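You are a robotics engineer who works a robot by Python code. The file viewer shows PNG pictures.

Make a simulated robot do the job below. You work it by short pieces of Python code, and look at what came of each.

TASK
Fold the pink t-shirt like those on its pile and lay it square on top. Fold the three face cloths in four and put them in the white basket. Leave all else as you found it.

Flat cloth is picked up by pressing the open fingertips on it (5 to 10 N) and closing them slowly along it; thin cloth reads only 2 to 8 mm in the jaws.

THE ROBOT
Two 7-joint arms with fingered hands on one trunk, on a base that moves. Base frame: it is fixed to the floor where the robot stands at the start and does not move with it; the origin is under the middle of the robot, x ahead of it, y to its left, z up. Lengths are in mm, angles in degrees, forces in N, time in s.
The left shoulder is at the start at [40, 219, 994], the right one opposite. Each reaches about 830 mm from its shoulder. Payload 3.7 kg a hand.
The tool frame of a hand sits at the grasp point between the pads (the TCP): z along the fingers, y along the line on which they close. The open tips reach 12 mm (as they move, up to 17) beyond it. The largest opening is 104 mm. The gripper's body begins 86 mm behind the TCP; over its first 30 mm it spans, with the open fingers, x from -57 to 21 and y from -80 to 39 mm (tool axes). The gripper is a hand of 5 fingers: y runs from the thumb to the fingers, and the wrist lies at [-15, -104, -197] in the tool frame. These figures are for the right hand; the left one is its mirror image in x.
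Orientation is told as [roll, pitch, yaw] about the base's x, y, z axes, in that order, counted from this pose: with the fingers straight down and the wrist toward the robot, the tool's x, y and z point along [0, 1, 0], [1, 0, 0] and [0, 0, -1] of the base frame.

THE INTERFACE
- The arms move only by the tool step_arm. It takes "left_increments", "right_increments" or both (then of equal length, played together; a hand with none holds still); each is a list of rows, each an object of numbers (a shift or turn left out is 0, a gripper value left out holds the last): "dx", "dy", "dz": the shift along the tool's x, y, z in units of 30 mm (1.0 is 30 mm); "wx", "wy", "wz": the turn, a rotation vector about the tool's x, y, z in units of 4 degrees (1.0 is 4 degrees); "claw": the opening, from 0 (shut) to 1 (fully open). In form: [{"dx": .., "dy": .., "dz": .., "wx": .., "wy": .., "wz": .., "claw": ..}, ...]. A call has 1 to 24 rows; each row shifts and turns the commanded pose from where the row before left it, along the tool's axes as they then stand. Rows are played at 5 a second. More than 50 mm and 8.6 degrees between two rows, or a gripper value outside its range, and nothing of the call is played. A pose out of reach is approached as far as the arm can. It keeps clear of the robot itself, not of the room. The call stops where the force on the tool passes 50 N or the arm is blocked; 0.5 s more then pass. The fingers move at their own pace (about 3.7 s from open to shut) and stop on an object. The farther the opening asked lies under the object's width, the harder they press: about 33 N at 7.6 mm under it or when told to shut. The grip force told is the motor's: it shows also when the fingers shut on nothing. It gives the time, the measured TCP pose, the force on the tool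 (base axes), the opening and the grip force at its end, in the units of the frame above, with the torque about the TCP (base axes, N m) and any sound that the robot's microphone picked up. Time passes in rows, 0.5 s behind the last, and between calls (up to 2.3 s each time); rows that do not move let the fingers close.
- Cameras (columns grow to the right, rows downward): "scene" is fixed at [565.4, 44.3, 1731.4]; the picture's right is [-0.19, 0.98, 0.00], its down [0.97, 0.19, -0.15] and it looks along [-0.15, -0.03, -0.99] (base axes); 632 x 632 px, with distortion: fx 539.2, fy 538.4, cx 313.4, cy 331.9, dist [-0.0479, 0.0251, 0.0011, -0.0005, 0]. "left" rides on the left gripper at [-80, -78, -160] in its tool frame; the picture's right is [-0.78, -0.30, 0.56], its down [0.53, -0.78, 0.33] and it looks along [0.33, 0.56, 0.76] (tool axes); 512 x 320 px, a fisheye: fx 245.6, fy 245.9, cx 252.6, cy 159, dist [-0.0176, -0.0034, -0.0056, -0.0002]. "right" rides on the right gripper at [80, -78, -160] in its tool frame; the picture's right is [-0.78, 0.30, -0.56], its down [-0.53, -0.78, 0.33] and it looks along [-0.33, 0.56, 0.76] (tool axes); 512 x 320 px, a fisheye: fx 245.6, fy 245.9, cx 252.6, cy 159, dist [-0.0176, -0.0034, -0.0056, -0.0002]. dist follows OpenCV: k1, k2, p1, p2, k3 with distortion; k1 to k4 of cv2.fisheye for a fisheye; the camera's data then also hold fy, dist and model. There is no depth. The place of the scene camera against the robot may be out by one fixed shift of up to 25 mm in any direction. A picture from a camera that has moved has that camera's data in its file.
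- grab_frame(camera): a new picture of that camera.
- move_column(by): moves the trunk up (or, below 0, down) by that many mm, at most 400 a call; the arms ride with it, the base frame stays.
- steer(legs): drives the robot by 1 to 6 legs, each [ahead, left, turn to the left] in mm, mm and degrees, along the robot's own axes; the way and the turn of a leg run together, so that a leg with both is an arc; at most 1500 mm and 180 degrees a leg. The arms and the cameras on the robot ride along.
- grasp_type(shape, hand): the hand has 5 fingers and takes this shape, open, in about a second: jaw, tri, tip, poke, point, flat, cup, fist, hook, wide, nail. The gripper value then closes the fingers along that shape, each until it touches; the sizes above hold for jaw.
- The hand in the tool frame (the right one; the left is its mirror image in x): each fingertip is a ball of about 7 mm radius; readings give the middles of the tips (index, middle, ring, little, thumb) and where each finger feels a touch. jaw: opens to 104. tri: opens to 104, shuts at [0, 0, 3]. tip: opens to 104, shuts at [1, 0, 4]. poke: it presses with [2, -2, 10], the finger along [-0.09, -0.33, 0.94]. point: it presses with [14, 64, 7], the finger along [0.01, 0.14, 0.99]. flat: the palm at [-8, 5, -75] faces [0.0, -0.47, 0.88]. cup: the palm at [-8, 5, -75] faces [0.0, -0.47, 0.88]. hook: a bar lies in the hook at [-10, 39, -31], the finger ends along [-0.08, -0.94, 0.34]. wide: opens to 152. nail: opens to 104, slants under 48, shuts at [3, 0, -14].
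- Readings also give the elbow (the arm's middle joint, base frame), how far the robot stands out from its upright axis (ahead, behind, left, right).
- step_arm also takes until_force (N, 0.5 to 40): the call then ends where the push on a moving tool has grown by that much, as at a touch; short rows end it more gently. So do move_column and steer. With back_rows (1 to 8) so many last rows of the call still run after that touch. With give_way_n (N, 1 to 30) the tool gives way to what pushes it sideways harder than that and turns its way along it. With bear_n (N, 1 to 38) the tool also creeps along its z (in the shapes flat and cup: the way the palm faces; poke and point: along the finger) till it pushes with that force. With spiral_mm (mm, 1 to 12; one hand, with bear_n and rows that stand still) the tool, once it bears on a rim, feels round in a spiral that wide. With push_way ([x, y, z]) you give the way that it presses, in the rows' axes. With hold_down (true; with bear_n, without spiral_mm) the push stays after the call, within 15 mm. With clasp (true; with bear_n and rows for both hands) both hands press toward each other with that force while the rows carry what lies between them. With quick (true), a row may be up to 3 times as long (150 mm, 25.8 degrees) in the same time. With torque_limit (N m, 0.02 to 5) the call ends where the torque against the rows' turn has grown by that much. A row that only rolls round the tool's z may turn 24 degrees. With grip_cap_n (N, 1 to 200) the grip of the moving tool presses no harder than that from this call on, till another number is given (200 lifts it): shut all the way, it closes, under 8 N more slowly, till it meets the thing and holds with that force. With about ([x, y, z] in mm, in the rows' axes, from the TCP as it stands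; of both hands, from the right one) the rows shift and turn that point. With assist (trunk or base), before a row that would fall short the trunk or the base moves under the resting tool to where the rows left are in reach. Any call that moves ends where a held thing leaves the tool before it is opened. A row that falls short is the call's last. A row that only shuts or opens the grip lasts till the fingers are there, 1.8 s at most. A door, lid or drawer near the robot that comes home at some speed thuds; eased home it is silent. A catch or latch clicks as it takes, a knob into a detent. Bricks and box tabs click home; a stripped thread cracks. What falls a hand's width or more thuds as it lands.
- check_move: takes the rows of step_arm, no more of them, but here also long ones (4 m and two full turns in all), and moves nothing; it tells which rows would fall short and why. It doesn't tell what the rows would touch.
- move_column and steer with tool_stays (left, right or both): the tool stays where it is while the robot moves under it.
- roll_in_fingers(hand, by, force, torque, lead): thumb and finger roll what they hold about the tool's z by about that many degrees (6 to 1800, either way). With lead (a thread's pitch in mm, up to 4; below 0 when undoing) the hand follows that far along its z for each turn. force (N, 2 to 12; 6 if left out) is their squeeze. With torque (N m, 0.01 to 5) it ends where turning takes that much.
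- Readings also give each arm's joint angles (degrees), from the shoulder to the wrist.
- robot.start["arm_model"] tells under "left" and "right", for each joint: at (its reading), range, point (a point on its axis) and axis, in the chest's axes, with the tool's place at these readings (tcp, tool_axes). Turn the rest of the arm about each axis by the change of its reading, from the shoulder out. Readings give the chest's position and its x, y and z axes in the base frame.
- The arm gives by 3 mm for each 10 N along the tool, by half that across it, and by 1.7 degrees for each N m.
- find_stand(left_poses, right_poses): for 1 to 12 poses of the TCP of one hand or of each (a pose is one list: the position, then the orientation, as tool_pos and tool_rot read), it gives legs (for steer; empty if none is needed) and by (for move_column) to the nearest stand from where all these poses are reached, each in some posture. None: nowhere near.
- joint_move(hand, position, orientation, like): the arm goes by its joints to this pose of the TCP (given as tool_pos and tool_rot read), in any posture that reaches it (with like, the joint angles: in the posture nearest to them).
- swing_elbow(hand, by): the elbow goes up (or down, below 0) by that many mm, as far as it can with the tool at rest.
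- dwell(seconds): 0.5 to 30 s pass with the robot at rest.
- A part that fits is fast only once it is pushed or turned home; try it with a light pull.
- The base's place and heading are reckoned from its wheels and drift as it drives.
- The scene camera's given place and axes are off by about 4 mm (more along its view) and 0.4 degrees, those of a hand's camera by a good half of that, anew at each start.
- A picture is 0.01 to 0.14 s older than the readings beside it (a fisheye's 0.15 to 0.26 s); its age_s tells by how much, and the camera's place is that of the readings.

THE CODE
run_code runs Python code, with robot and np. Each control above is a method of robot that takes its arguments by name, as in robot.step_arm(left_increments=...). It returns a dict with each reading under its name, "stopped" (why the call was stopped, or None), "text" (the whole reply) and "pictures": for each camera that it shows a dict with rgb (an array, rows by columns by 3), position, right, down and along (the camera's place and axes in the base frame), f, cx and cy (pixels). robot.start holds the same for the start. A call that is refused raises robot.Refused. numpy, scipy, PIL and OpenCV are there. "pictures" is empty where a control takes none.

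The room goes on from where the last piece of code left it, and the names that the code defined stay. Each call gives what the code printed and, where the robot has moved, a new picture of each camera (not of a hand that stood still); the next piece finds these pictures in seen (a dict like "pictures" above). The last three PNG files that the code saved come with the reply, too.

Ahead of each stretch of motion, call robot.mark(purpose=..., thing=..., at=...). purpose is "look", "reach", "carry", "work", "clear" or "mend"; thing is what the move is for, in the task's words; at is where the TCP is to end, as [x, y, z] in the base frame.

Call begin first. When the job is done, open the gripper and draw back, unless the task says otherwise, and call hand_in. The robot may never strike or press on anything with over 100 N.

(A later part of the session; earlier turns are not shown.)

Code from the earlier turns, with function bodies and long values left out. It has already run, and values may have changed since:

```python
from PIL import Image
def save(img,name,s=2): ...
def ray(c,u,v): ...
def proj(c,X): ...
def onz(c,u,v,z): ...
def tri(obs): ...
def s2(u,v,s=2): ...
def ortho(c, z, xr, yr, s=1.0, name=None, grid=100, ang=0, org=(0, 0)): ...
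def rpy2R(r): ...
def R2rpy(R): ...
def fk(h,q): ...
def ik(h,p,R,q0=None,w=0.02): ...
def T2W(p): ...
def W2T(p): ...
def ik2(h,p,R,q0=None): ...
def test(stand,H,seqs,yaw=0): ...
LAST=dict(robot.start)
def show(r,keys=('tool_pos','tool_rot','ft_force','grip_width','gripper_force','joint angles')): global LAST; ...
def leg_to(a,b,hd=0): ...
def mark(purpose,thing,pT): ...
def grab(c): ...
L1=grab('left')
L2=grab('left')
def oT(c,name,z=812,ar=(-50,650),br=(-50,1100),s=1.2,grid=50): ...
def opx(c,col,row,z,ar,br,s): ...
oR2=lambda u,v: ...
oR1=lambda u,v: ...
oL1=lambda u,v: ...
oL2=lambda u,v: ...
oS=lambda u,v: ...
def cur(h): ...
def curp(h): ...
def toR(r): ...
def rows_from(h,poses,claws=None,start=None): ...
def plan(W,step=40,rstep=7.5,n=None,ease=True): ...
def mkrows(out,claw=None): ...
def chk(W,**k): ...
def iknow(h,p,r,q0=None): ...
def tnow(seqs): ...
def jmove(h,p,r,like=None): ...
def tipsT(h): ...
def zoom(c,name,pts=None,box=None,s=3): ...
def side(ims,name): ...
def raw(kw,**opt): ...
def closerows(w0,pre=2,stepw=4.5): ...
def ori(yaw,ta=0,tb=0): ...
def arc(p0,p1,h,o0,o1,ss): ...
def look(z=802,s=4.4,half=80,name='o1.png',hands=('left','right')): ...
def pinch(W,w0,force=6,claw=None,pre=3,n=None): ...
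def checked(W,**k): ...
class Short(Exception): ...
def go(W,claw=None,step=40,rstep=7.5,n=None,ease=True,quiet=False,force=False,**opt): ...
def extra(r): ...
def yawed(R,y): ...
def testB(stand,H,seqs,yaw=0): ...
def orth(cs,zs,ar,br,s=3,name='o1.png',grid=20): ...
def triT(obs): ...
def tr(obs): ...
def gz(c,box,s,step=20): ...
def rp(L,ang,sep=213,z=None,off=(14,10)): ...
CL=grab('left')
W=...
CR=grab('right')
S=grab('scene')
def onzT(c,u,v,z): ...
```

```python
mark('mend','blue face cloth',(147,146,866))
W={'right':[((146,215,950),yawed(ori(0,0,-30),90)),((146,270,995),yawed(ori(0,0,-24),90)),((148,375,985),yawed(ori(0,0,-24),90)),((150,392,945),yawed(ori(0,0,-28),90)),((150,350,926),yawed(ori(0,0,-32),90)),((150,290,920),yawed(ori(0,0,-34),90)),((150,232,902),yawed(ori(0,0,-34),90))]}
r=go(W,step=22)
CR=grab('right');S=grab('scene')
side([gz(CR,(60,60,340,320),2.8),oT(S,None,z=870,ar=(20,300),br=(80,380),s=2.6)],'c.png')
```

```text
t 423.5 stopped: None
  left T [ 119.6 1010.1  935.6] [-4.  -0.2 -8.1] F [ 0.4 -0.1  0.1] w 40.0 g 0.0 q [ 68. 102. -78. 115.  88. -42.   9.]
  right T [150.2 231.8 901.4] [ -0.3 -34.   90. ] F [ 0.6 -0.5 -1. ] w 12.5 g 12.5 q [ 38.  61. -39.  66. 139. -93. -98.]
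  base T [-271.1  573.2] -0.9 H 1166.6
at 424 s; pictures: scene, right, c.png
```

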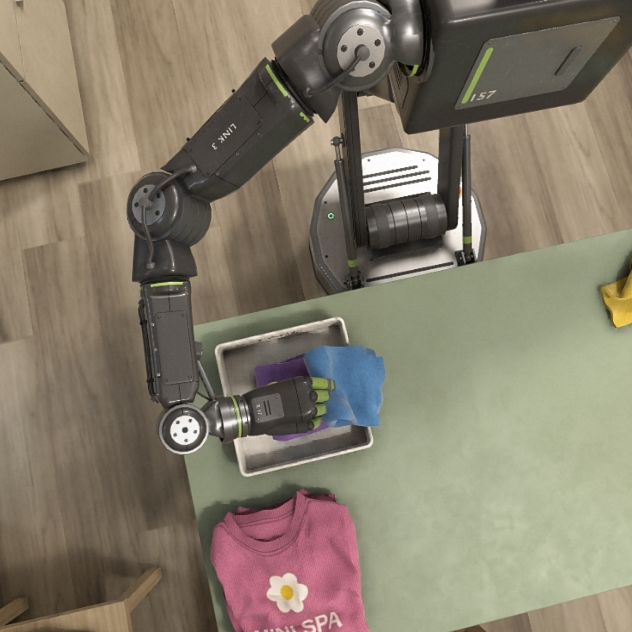

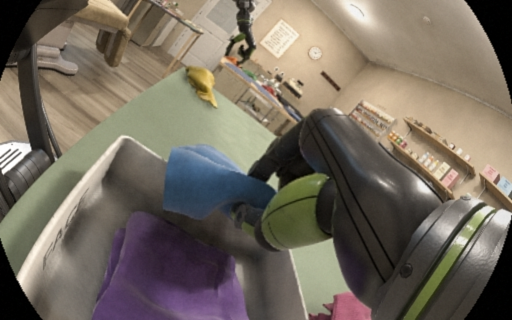

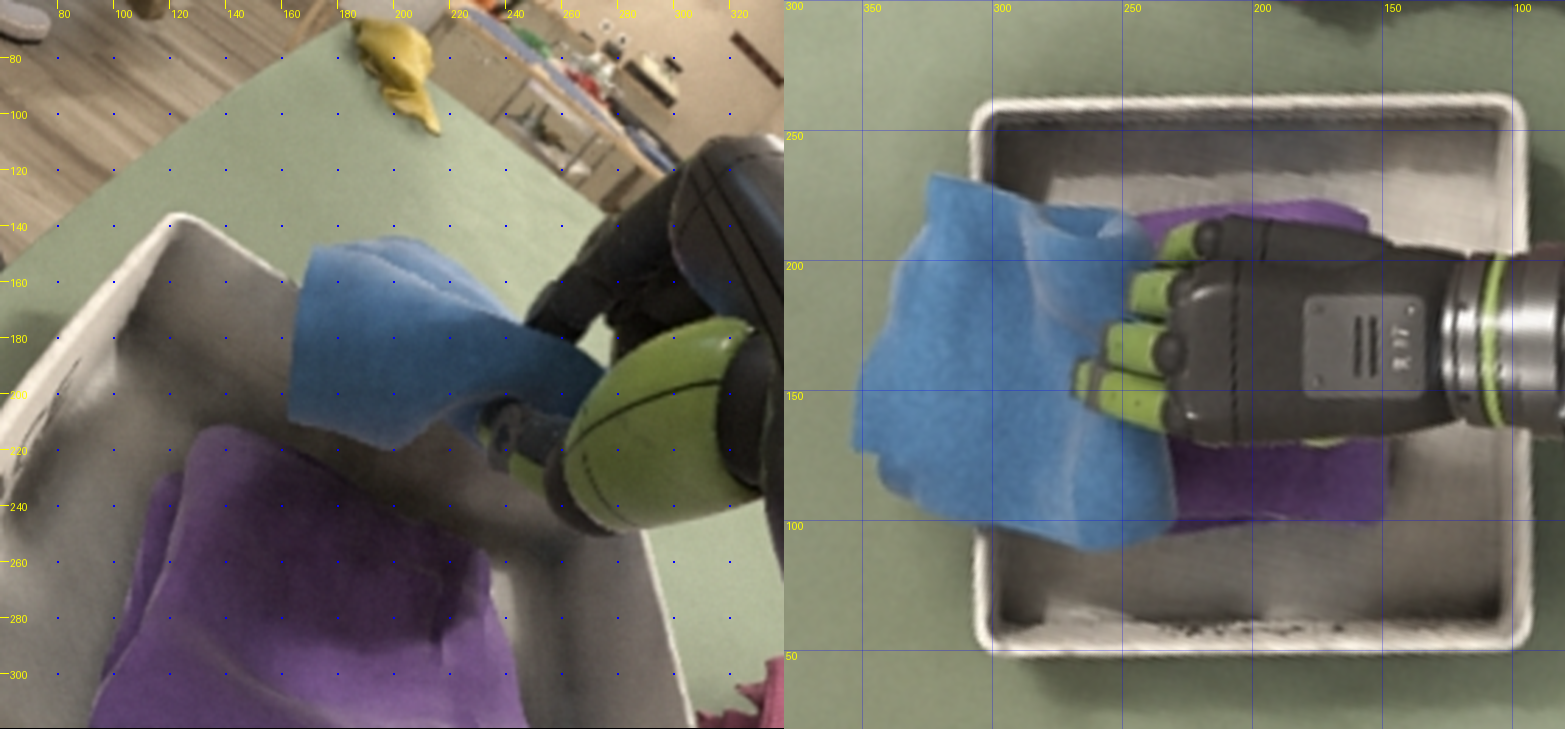

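```python
W={'right':[((149,195,872),yawed(ori(0,0,-32),90)),((148,146,860),yawed(ori(0,0,-26),90))]}
r=go(W,step=12,until_force=5)
CR=grab('right');S=grab('scene')
side([gz(CR,(60,60,340,320),2.8),oT(S,None,z=845,ar=(20,300),br=(50,350),s=2.6)],'c.png')
```

```text
t 428.2 stopped: None
  left T [ 119.6 1010.1  935.5] [-4.  -0.1 -8.1] F [ 0.2 -0.2  0.1] w 40.0 g 0.0 q [ 68. 102. -78. 115.  88. -42.   9.]
  right T [148.4 146.2 860. ] [  0.2 -25.9  90. ] F [ 0.5 -0.3 -0.6] w 12.3 g 11.6 q [  46.   57.  -42.   43.  126. -105. -110.]
  base T [-271.1  573.2] -0.9 H 1166.6
at 428 s; pictures: scene, right, c.png
```

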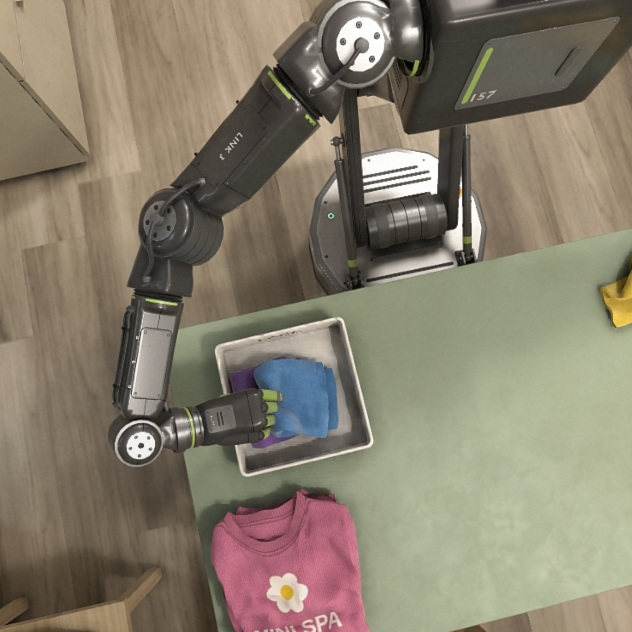

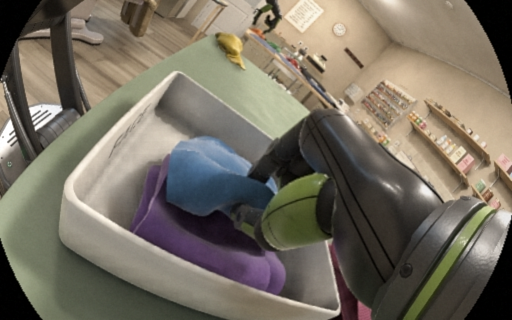

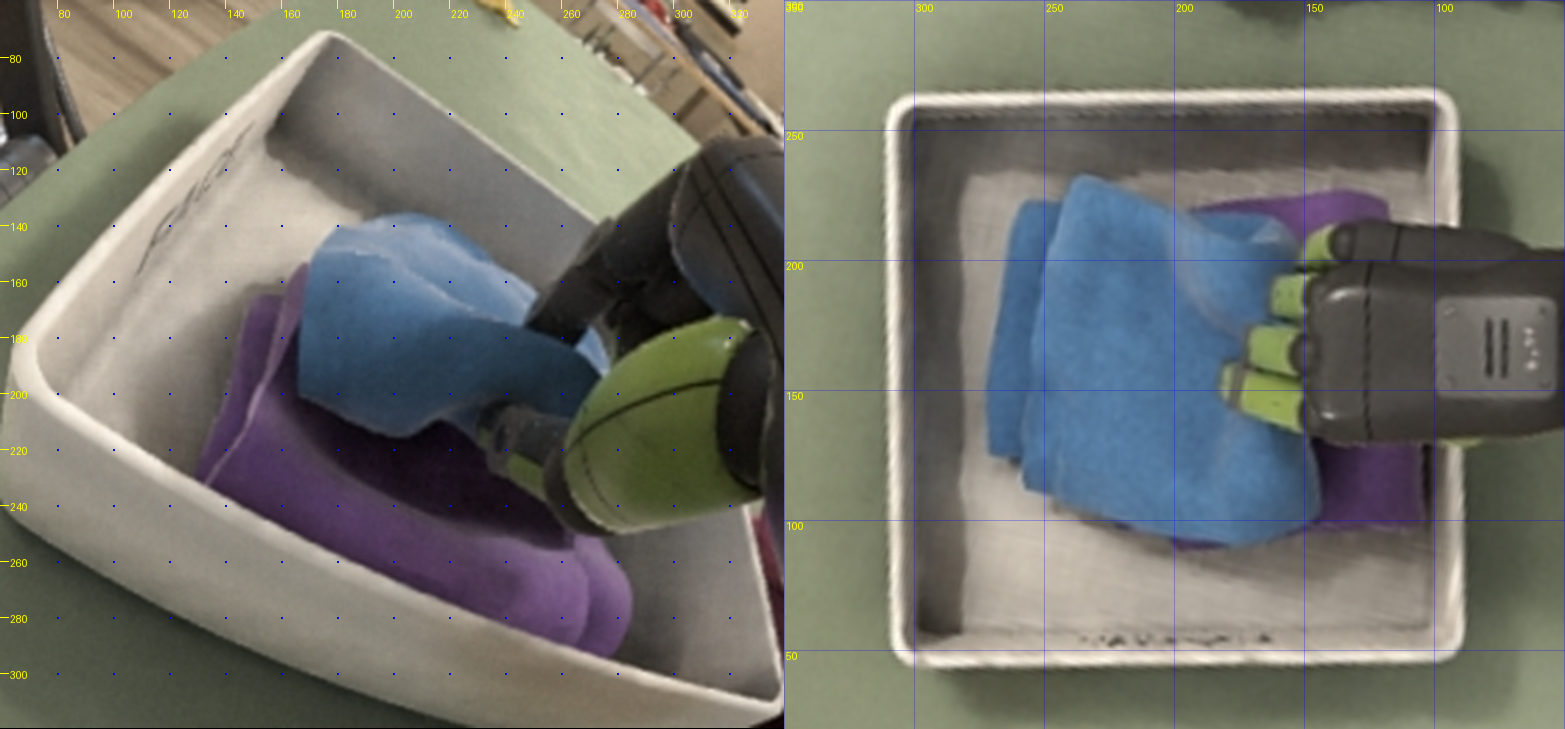

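```python
mark('clear','blue face cloth',(150,600,960))
r=go({'right':[((148,143,860),yawed(ori(0,0,-22),90))]},claw=36,n=3,quiet=True,until_force=5)
r=go({'right':[((148,134,880),yawed(ori(0,0,-18),90)),((150,135,922),yawed(ori(0,0,-12),88)),((185,280,985),yawed(ori(0,4,0),60)),((170,520,970),yawed(ori(0,8,0),30)),((130,680,930),yawed(ori(0,10,0),20))]},step=36)
CR=grab('right');S=grab('scene');CL=grab('left')
oT(S,'o1.png',z=845,ar=(20,300),br=(50,350),s=3);
side([gz(CL,(320,70,480,290),4.2),gz(CR,(0,60,220,290),4)],'c.png')
```

```text
t 434.3 stopped: None
  left T [ 119.9 1011.   935.3] [-4.1 -0.1 -8.1] F [ 0.2 -0.2  0.2] w 40.0 g 0.0 q [ 68. 102. -78. 116.  88. -42.   9.]
  right T [130.7 680.3 928. ] [ 9.9 -0.1 20. ] F [ 0.6 -0.4 -0.1] w 35.8 g 0.0 q [ 63.  10. -74. 112.  36. -89.  72.]
  base T [-271.1  573.2] -0.9 H 1167.1
at 434 s; pictures: scene, right, o1.png, c.png
```

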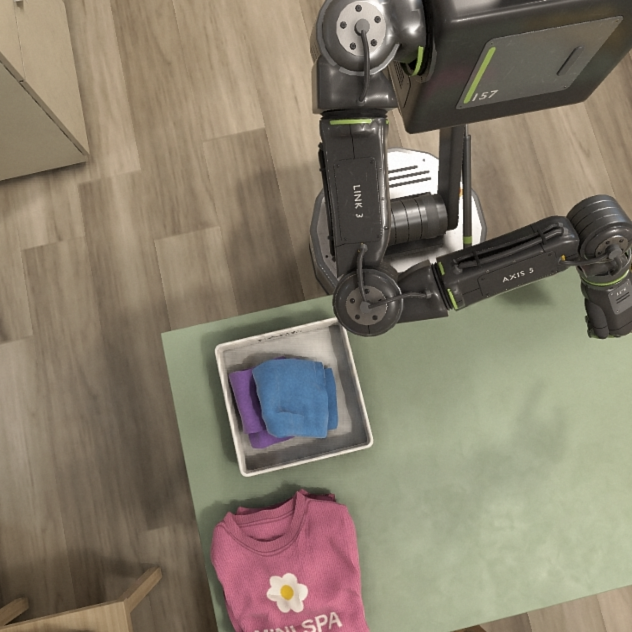

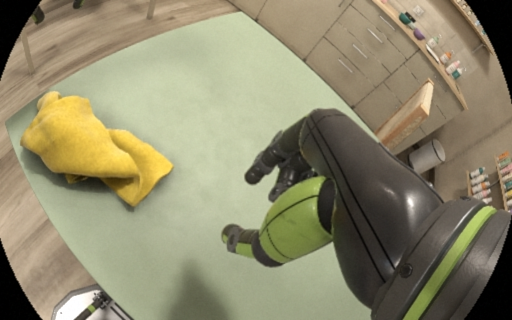

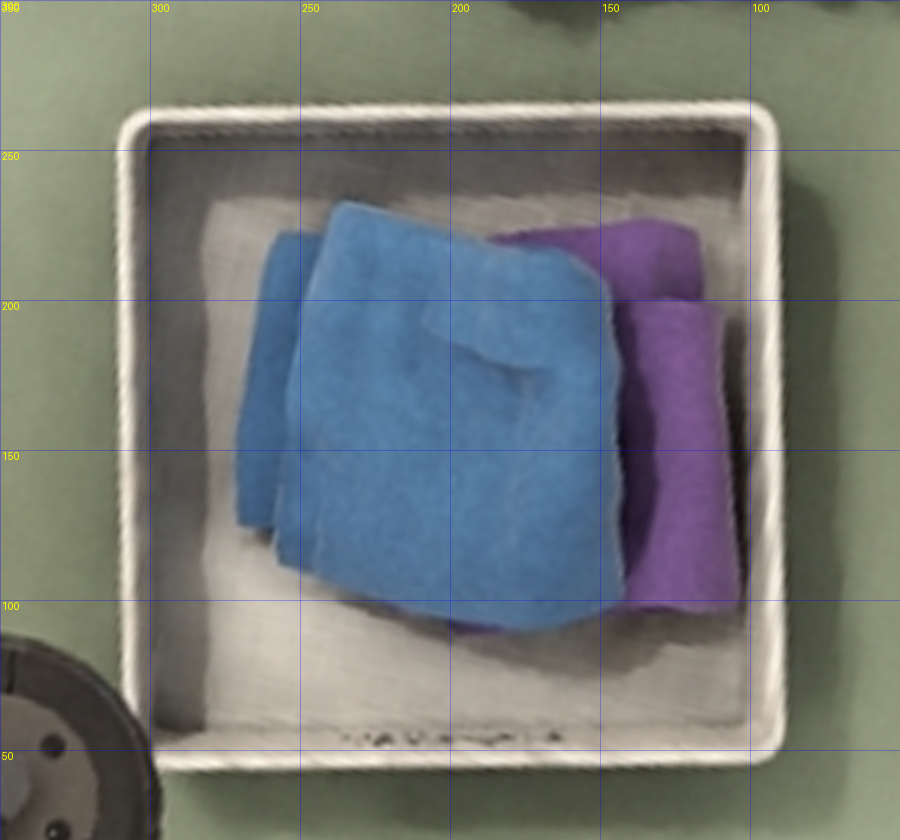

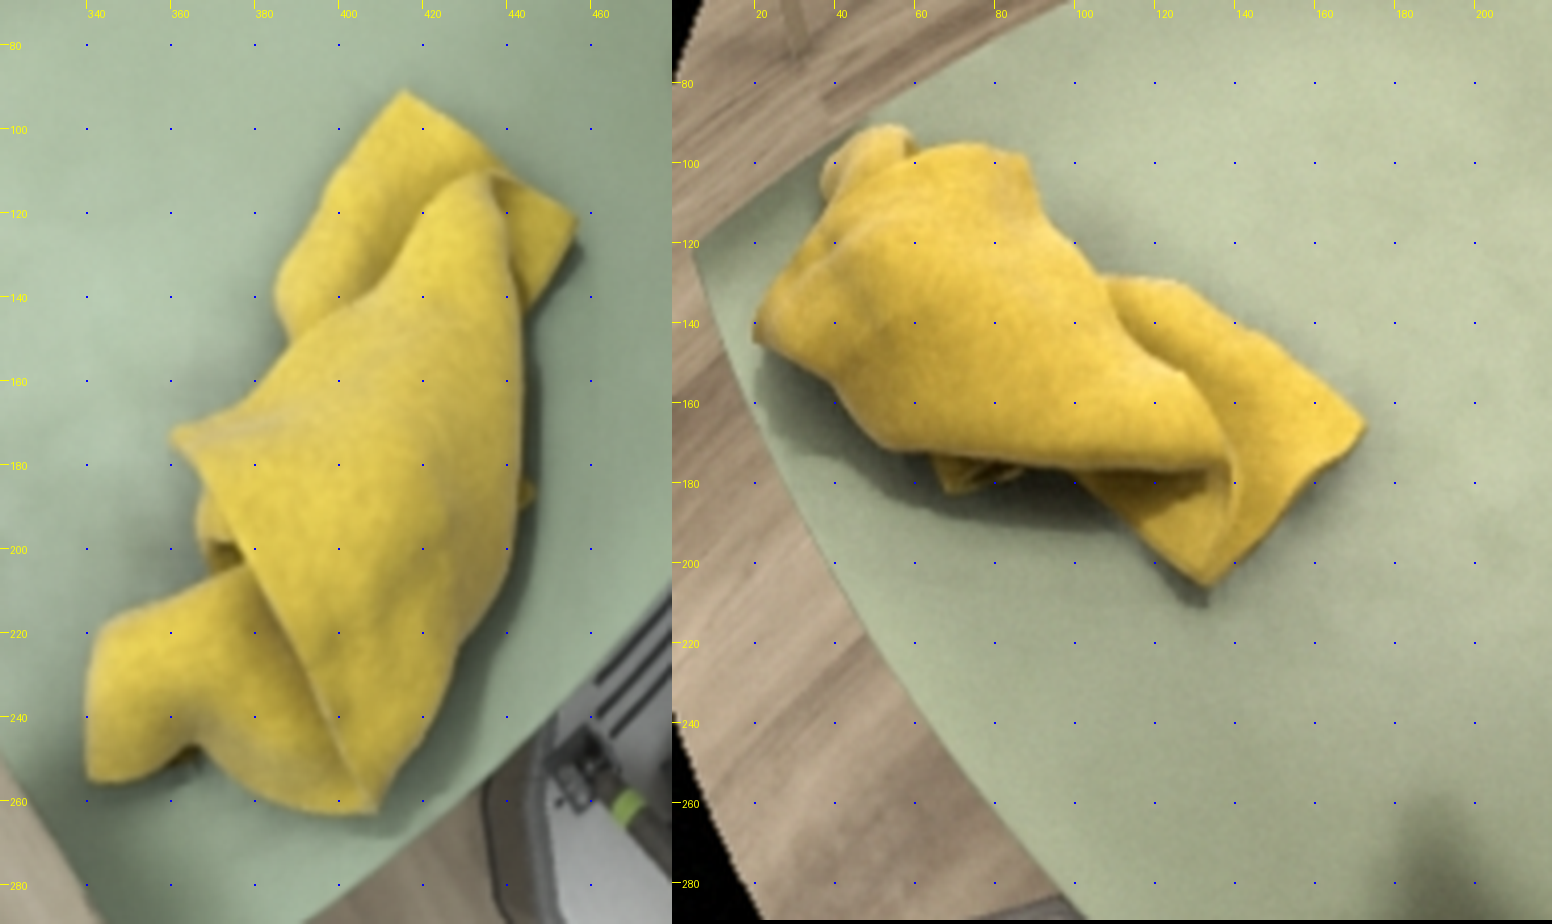

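```python
print('P1',tr([(CL,(415.5,91)),(CR,(173,166))]),onzT(CL,415.5,91,803),onzT(CR,173,166,803))
print('fold',tr([(CL,(457,122)),(CR,(133,206))]),onzT(CL,457,122,806),onzT(CR,133,206,806))
print('Q',tr([(CL,(360,173)),(CR,(87,98))]))
print('near',tr([(CL,(408,262)),(CR,(19.5,144))]))
print('Q by L2', triT([(L2,(127,931,806)),(L1,(128,934,806)),(CL,onzT(CL,360,173,806))]))
orth([CL,CR],[803,835],(-20,200),(740,1020),s=2.6)
print(W2T(CL['position']),W2T(CR['position']))
```

```text
P1 (array([167. , 772.7, 796.6]), [6.5, 6.5]) [171. 775. 803.] [157. 770. 803.]
fold (array([ 89.3, 765.5, 800.5]), [6.8, 6.8]) [ 95. 769. 806.] [ 82. 764. 806.]
Q (array([122.1, 920.8, 825. ]), [5.1, 5.1])
near (array([  4.2, 934.3, 811.5]), [6.1, 6.1])
Q by L2 (array([124.7, 923. , 835.4]), array([0.8, 0.4, 1. ]))
[  32.74272022  953.55990597 1100.1       ] [  39.1884443   701.29357322 1099.5       ]
at 434 s; pictures: o1.png
```

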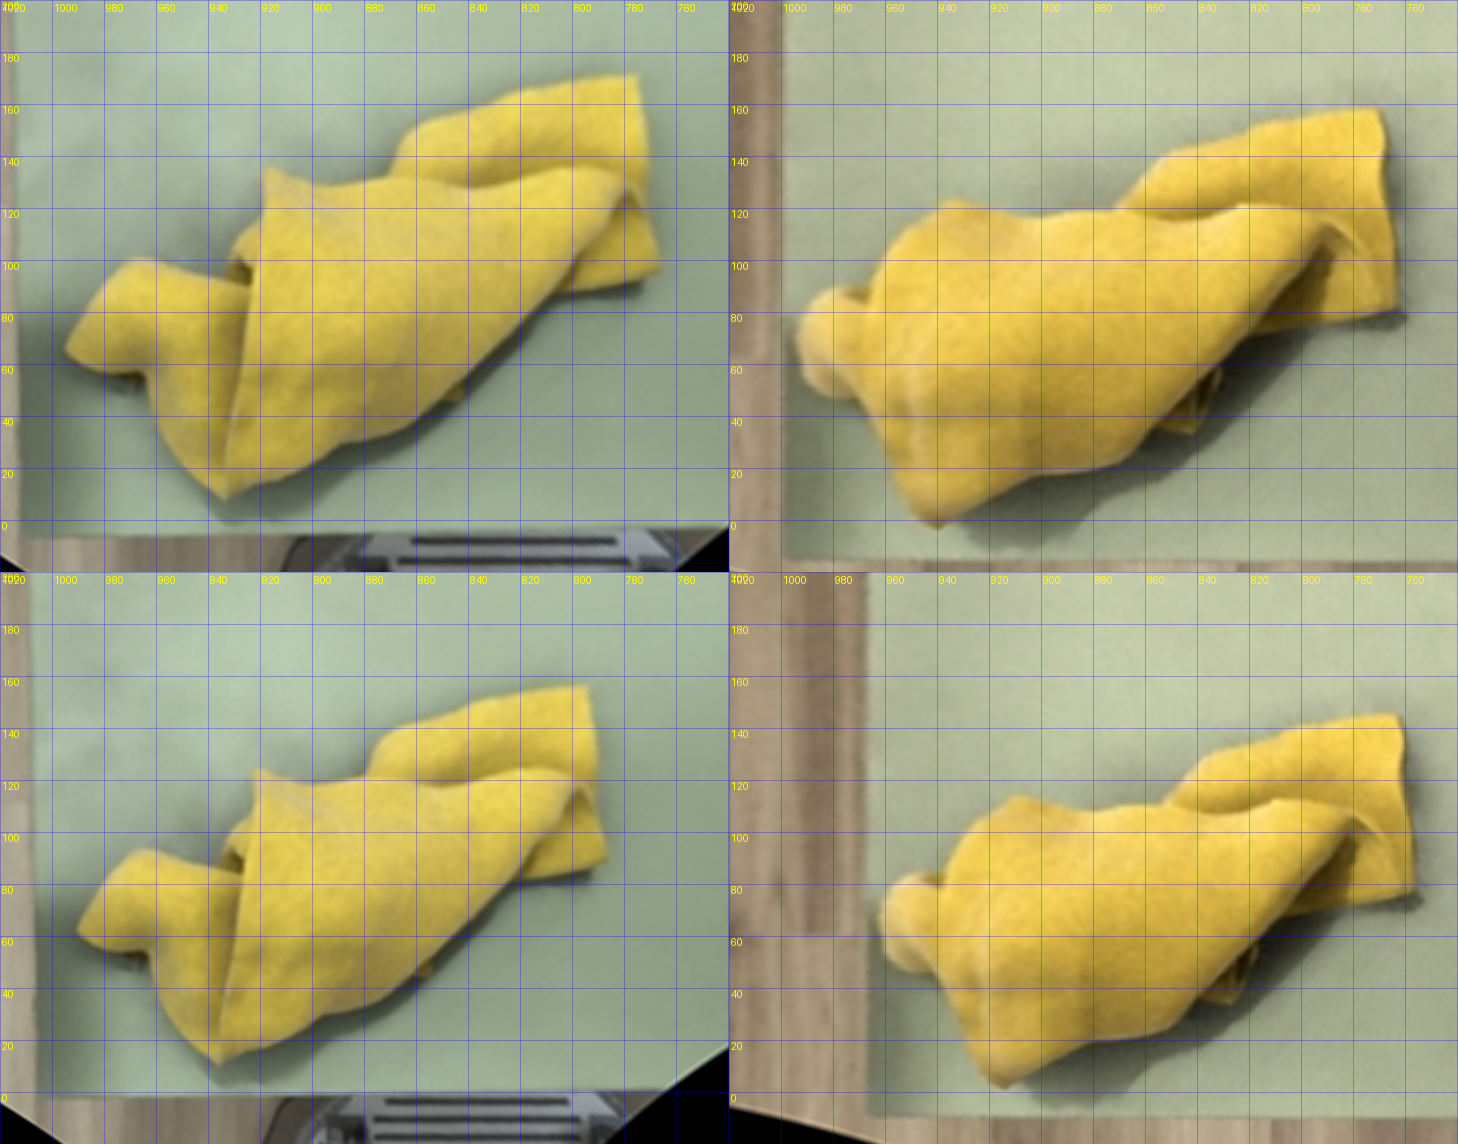

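```python
mark('reach','yellow face cloth',(117,912,841))
W={'left':[((140,965,915),ori(-4,-10,20)),((142,915,866),ori(0,-14,40))],
   'right':[((138,740,890),yawed(ori(0,4,0),58)),((143,785,845),yawed(ori(0,0,0),92))]}
r=go(W,step=28,claw={'left':38,'right':33})
CL=grab('left');CR=grab('right')
side([gz(CL,(200,120,400,320),3.8,10),look(z=803,s=5,half=75,hands=('right',)) or Image.open('o1.png')],'c.png')
```

```text
t 437.0 stopped: None
  left T [142.4 915.6 865. ] [-17.6  38.6 -10.8] F [0.2 0.1 0.2] w 36.1 g 0.0 q [ 70.  67. -80.  89.  96. -79.  21.]
  right T [142.7 784.3 845.2] [ 0.4  0.  91.9] F [ 0.4 -0.1  0.2] w 33.0 g 0.0 q [ 68.  -6. -84.  70.  81. -55. -23.]
  base T [-271.1  573.1] -0.9 H 1165.8
at 437 s; pictures: scene, right, left, o1.png, c.png
```

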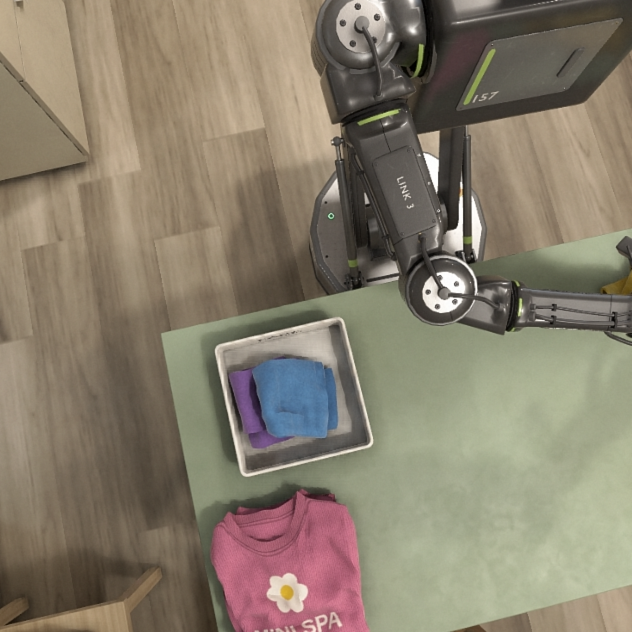

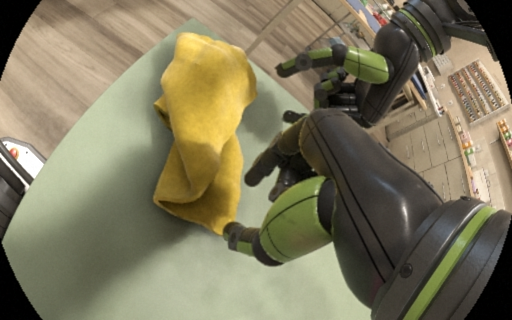

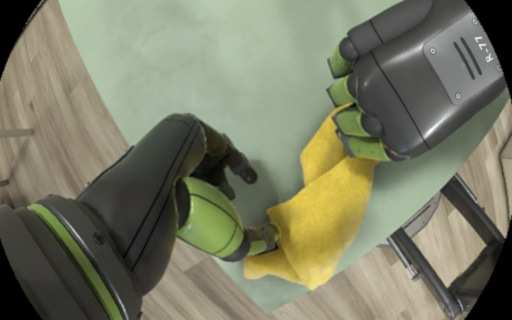

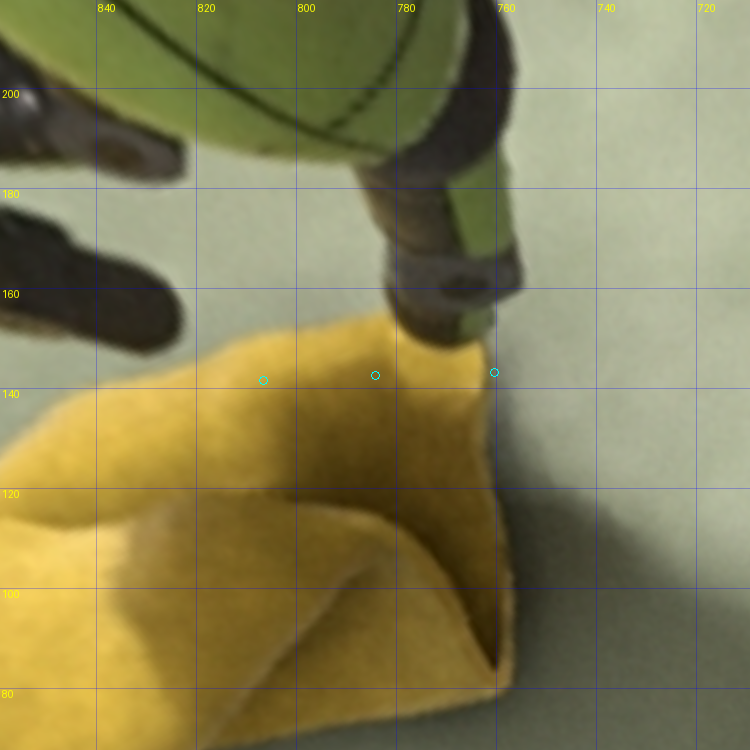

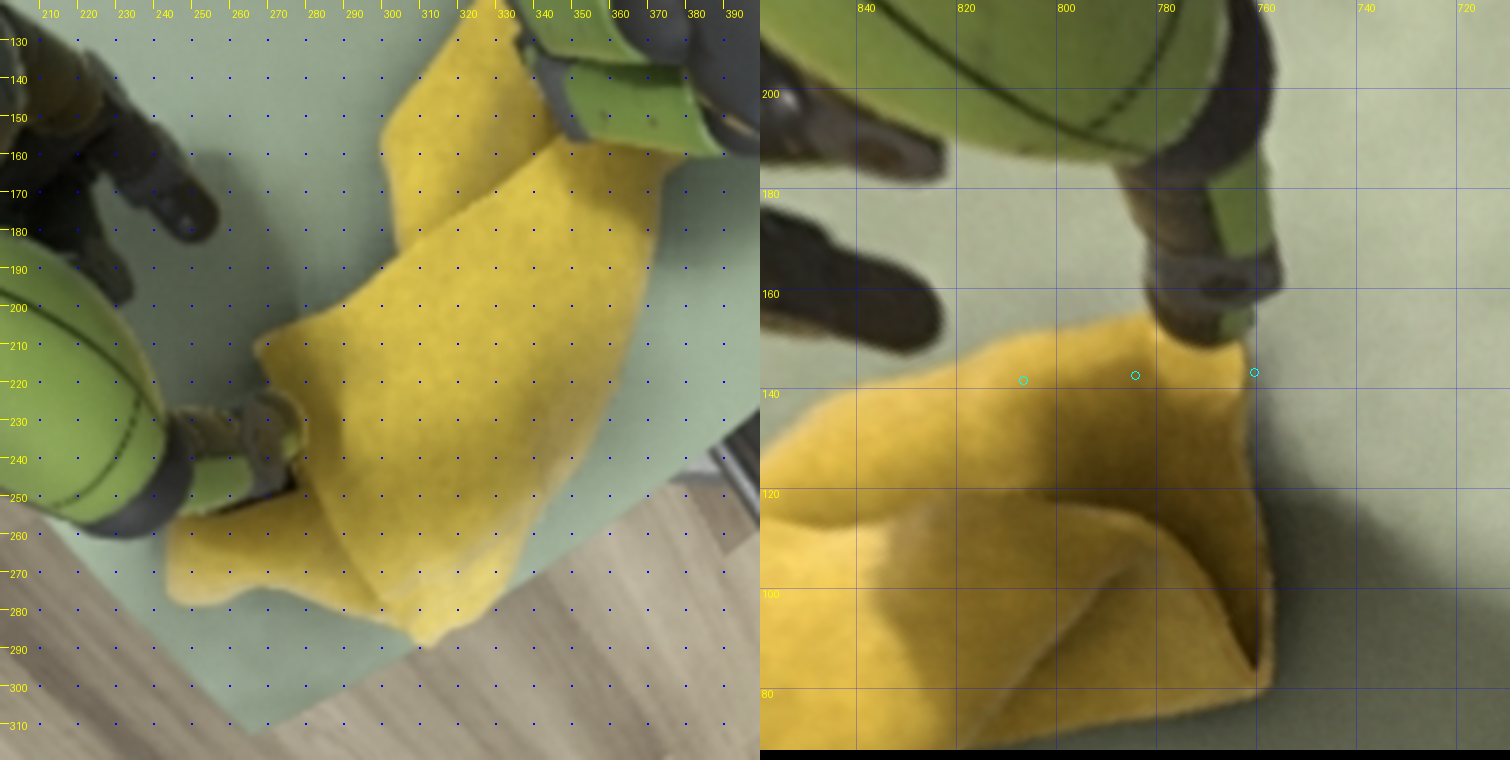

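```python
class _C(dict): pass
old={'position':T2W((32.74,953.56,1100.1))}
print(triT([(old,(135.5,918,803)),(CL,onzT(CL,266.5,210,803))]), W2T(CL['position']))
print('edge', [onzT(CL,u,v,835) for u,v in ((266.5,210),(275,205),(287,200),(304,187))])
print('side', [onzT(CL,u,v,z) for u,v,z in ((276,228,845),(282,250,850))])
orth([CR],[835],(40,180),(840,980),s=5,grid=10)
```

```text
(array([125.3, 919.7, 830.2]), array([1.8, 1.8])) [ 185.89995554  878.02857956 1051.8       ]
edge [array([126., 918., 835.]), array([125., 908., 835.]), array([123., 897., 835.]), array([124., 877., 835.])]
side [array([110., 919., 845.]), array([ 90., 925., 850.])]
at 437 s; pictures: o1.png
```

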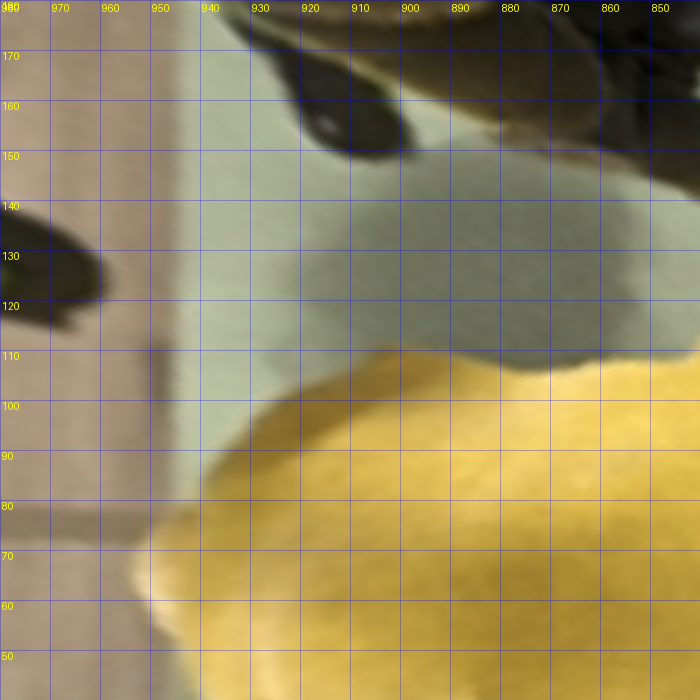

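```python
Rl=ori(0,-10,52)
W={'left':[((131,910,842),Rl),((100,910,845),Rl)],
   'right':[((143,787,828),yawed(ori(0,0,0),94)),((143,787,816),yawed(ori(0,0,0),95))]}
r=go(W,step=10,claw={'left':44,'right':33})
CL=grab('left');CR=grab('right')
side([gz(CL,(200,120,380,300),4.2,10),gz(CR,(150,30,350,270),3.2,10)],'c.png')
```

```text
t 439.5 stopped: None
  left T [ 99.3 909.1 845.5] [-16.1  50.9 -12.8] F [ 0.3 -0.3  0.3] w 41.3 g 0.1 q [ 69.  64. -83.  89.  96. -87.  23.]
  right T [143.  786.9 815.8] [-0.1 -0.  95.2] F [ 0.3 -0.   0.3] w 33.0 g 0.0 q [ 65.  -8. -84.  64.  82. -54. -31.]
  base T [-271.1  573.1] -0.9 H 1165.7
at 440 s; pictures: scene, right, left, c.png
```

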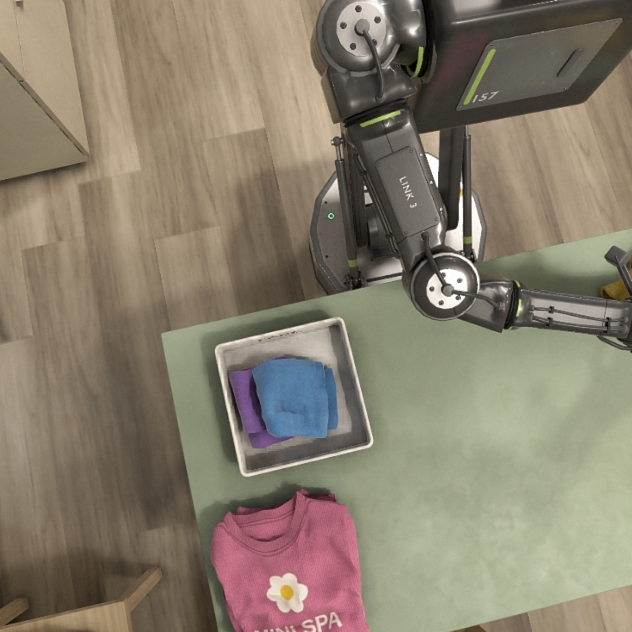

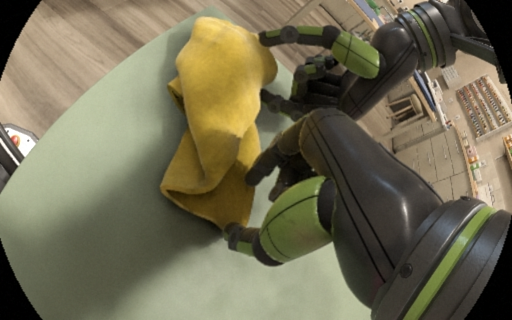

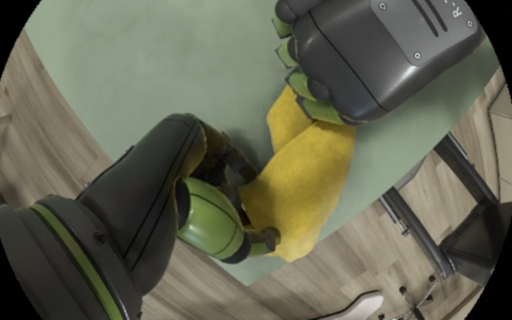

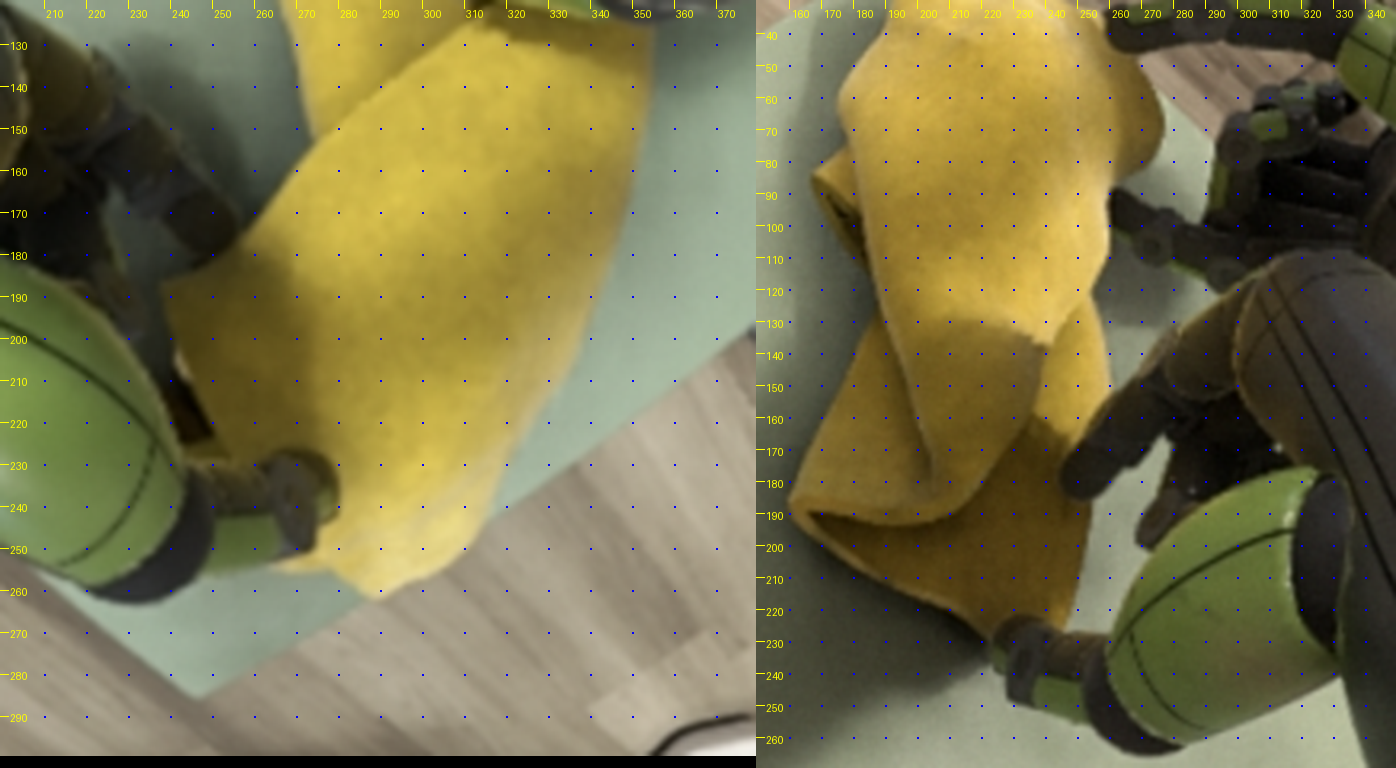

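```python
r=go({'left':[((92,910,847),Rl)]},n=2,quiet=True)
r=go({'left':[((102,910,854),Rl)]},n=6,claw=0,ease=False,quiet=True)
r=raw({'left_increments':[{'claw':0.0},{}]})
CL=grab('left');CR=grab('right')
side([gz(CL,(200,120,380,300),4.2,10),gz(CR,(150,0,350,240),3.2,10)],'c.png')
```

```text
t 443.0 stopped: None
  left T [102.  910.1 853.3] [-16.2  50.9 -12.4] F [ 0.2 -0.4  0. ] w 0.0 g 12.2 q [ 69.  64. -82.  89.  96. -88.  23.]
  right T [143.1 786.7 815.8] [-0.1 -0.  95.2] F [0.4 0.  0.2] w 33.0 g 0.1 q [ 65.  -8. -84.  64.  82. -54. -31.]
  base T [-271.1  573.1] -0.9 H 1165.7
at 443 s; pictures: scene, left, c.png
```

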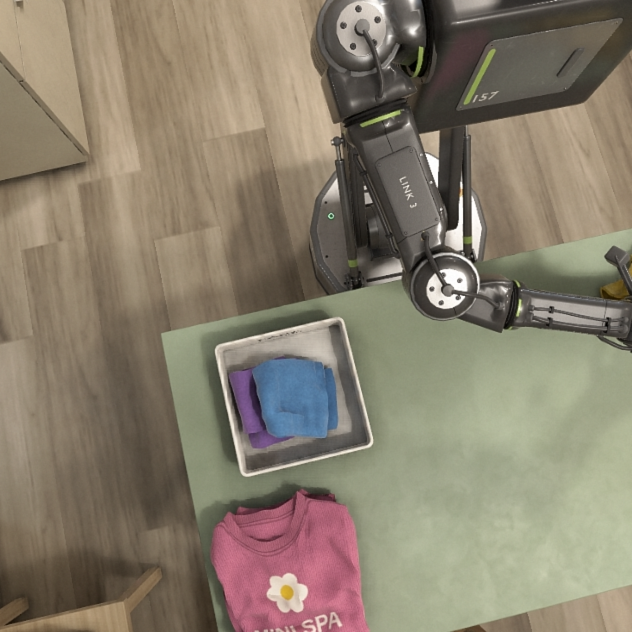

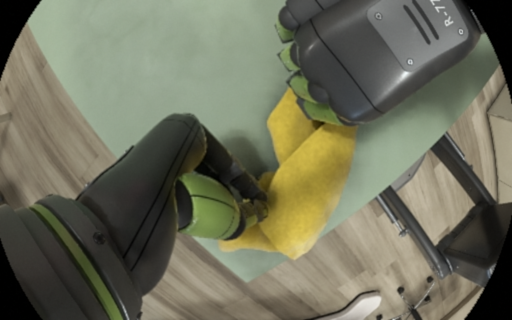

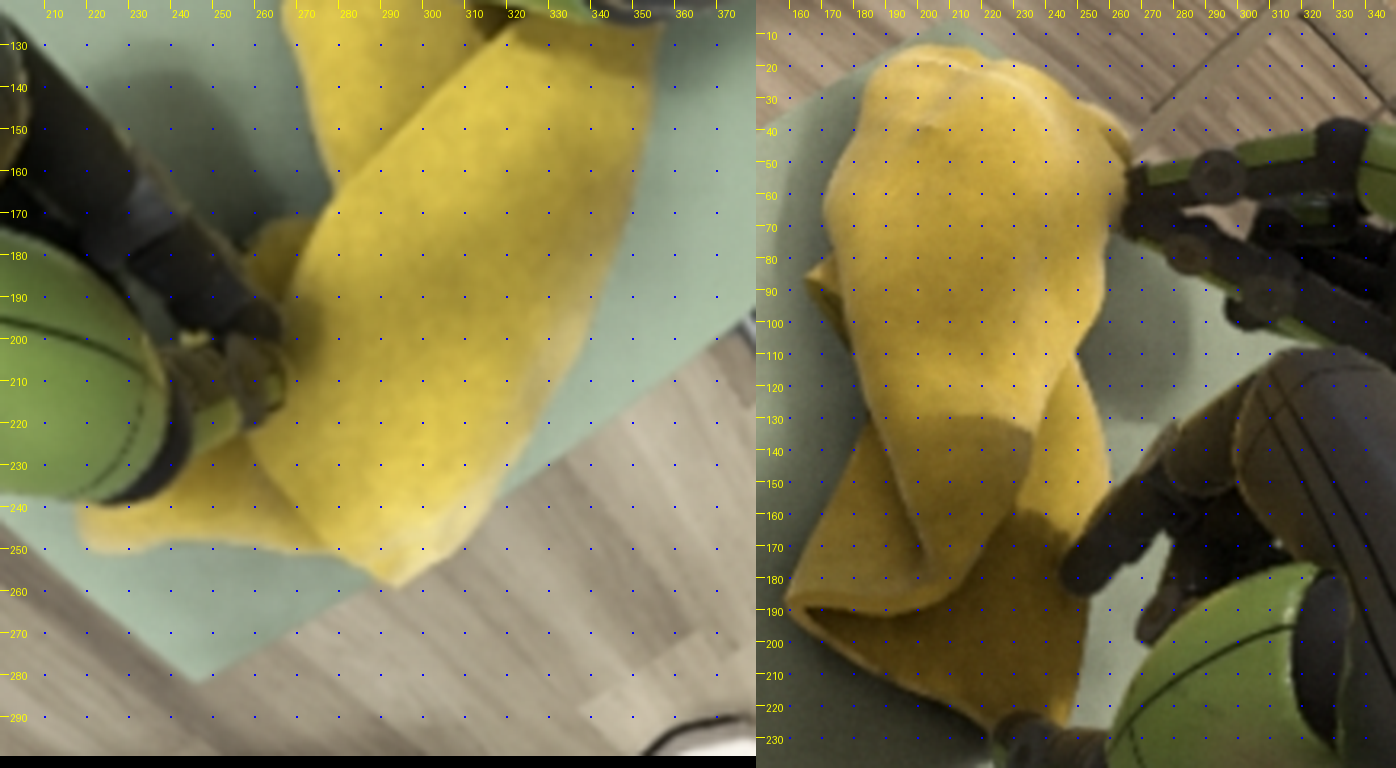

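```python
mark('mend','yellow face cloth',(100,920,845))
r=go({'left':[((128,935,868),ori(-20,-14,25))]},step=15,claw=44)
CL=grab('left');CR=grab('right')
side([gz(CL,(220,120,400,300),4.2,10),gz(CR,(150,0,350,240),3.2,10)],'c.png')
print(W2T(CL['position']),W2T(CR['position']))
```

```text
t 444.6 stopped: None
  left T [128.5 935.2 868.7] [-22.5  17.7 -26.9] F [ 0.   0.1 -0.2] w 43.4 g 0.1 q [ 61.  79. -74.  96. 107. -62.  -7.]
  right T [143.  786.8 815.8] [-0.1 -0.  95.2] F [0.4 0.2 0.2] w 33.0 g 0.1 q [ 65.  -8. -84.  64.  82. -54. -31.]
  base T [-271.1  573.1] -0.9 H 1166.0
[ 104.86965356  932.27339647 1062.3       ] [ 69.42704294 701.01580989 975.8       ]
at 445 s; pictures: scene, left, c.png
```

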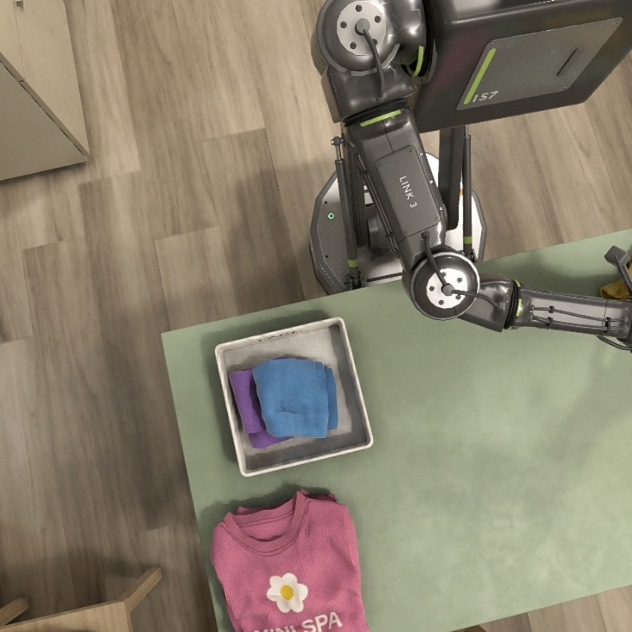

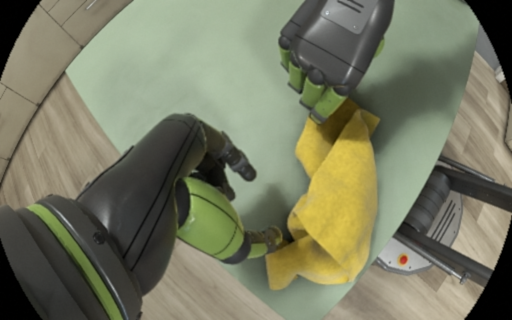

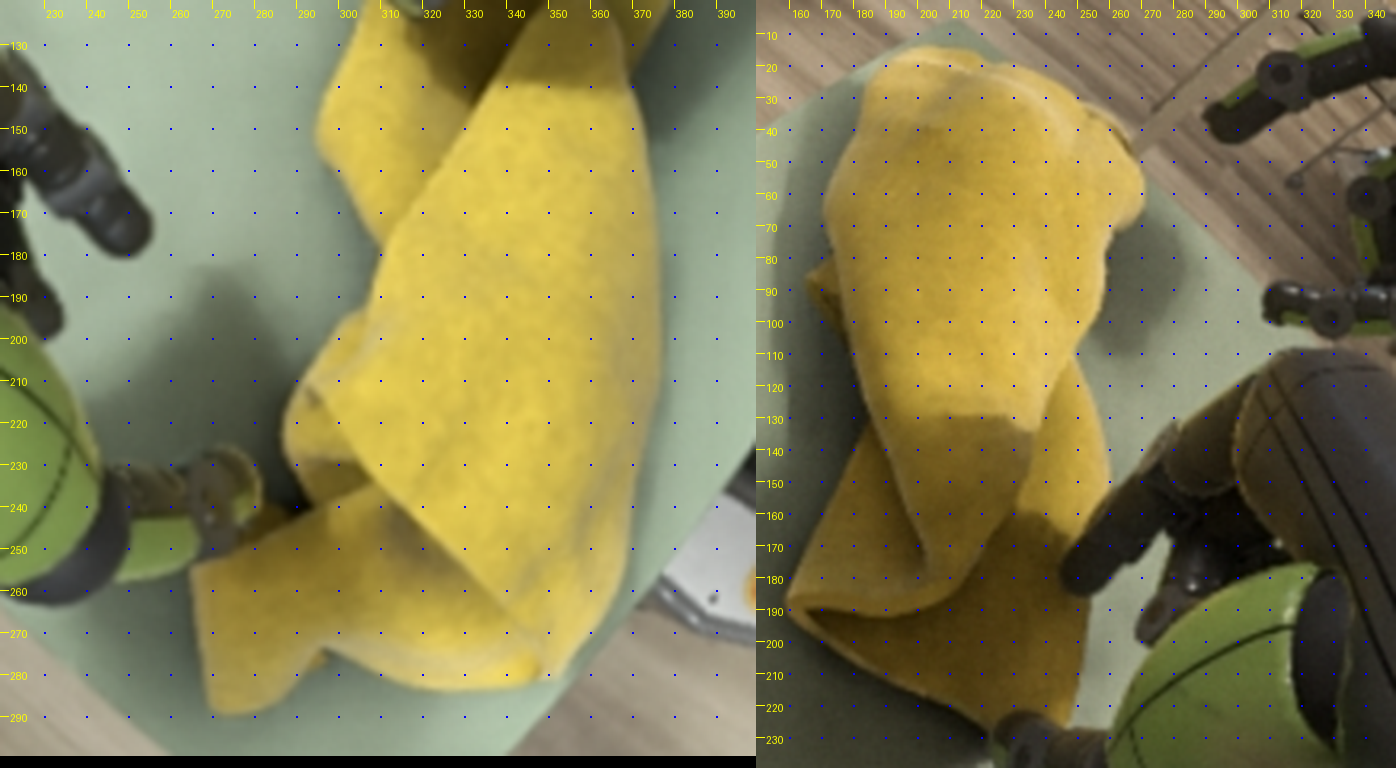

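```python
r=go({'left':[((110,975,880),yawed(ori(0,-5,-5),-58)),((88,968,868),yawed(ori(0,0,-38),-88))]},step=25,claw=36)
CLa=CL; CL=grab('left')
side([gz(CLa,(250,170,390,300),5,10),gz(CL,(210,130,370,280),5,10)],'c.png')
print(W2T(CL['position']),tipsT('left')[[0,4]].round(0))
```

```text
t 447.8 stopped: None
  left T [ 87.5 968.  867.7] [ -0.3 -38.3 -87.6] F [ 0.6 -0.3 -0.3] w 38.4 g 0.1 q [  46.   76.  -74.   65.  165.  -91. -121.]
  right T [143.1 786.6 815.9] [-0.1 -0.  95.2] F [ 0.4 -0.1  0.3] w 33.0 g 0.0 q [ 65.  -8. -84.  64.  82. -54. -31.]
  base T [-271.1  573.1] -0.9 H 1166.0
[   1.42648677 1124.78836015  945.3       ] [[ 88. 946. 880.]
 [ 87. 987. 850.]]
at 448 s; pictures: scene, left, c.png
```

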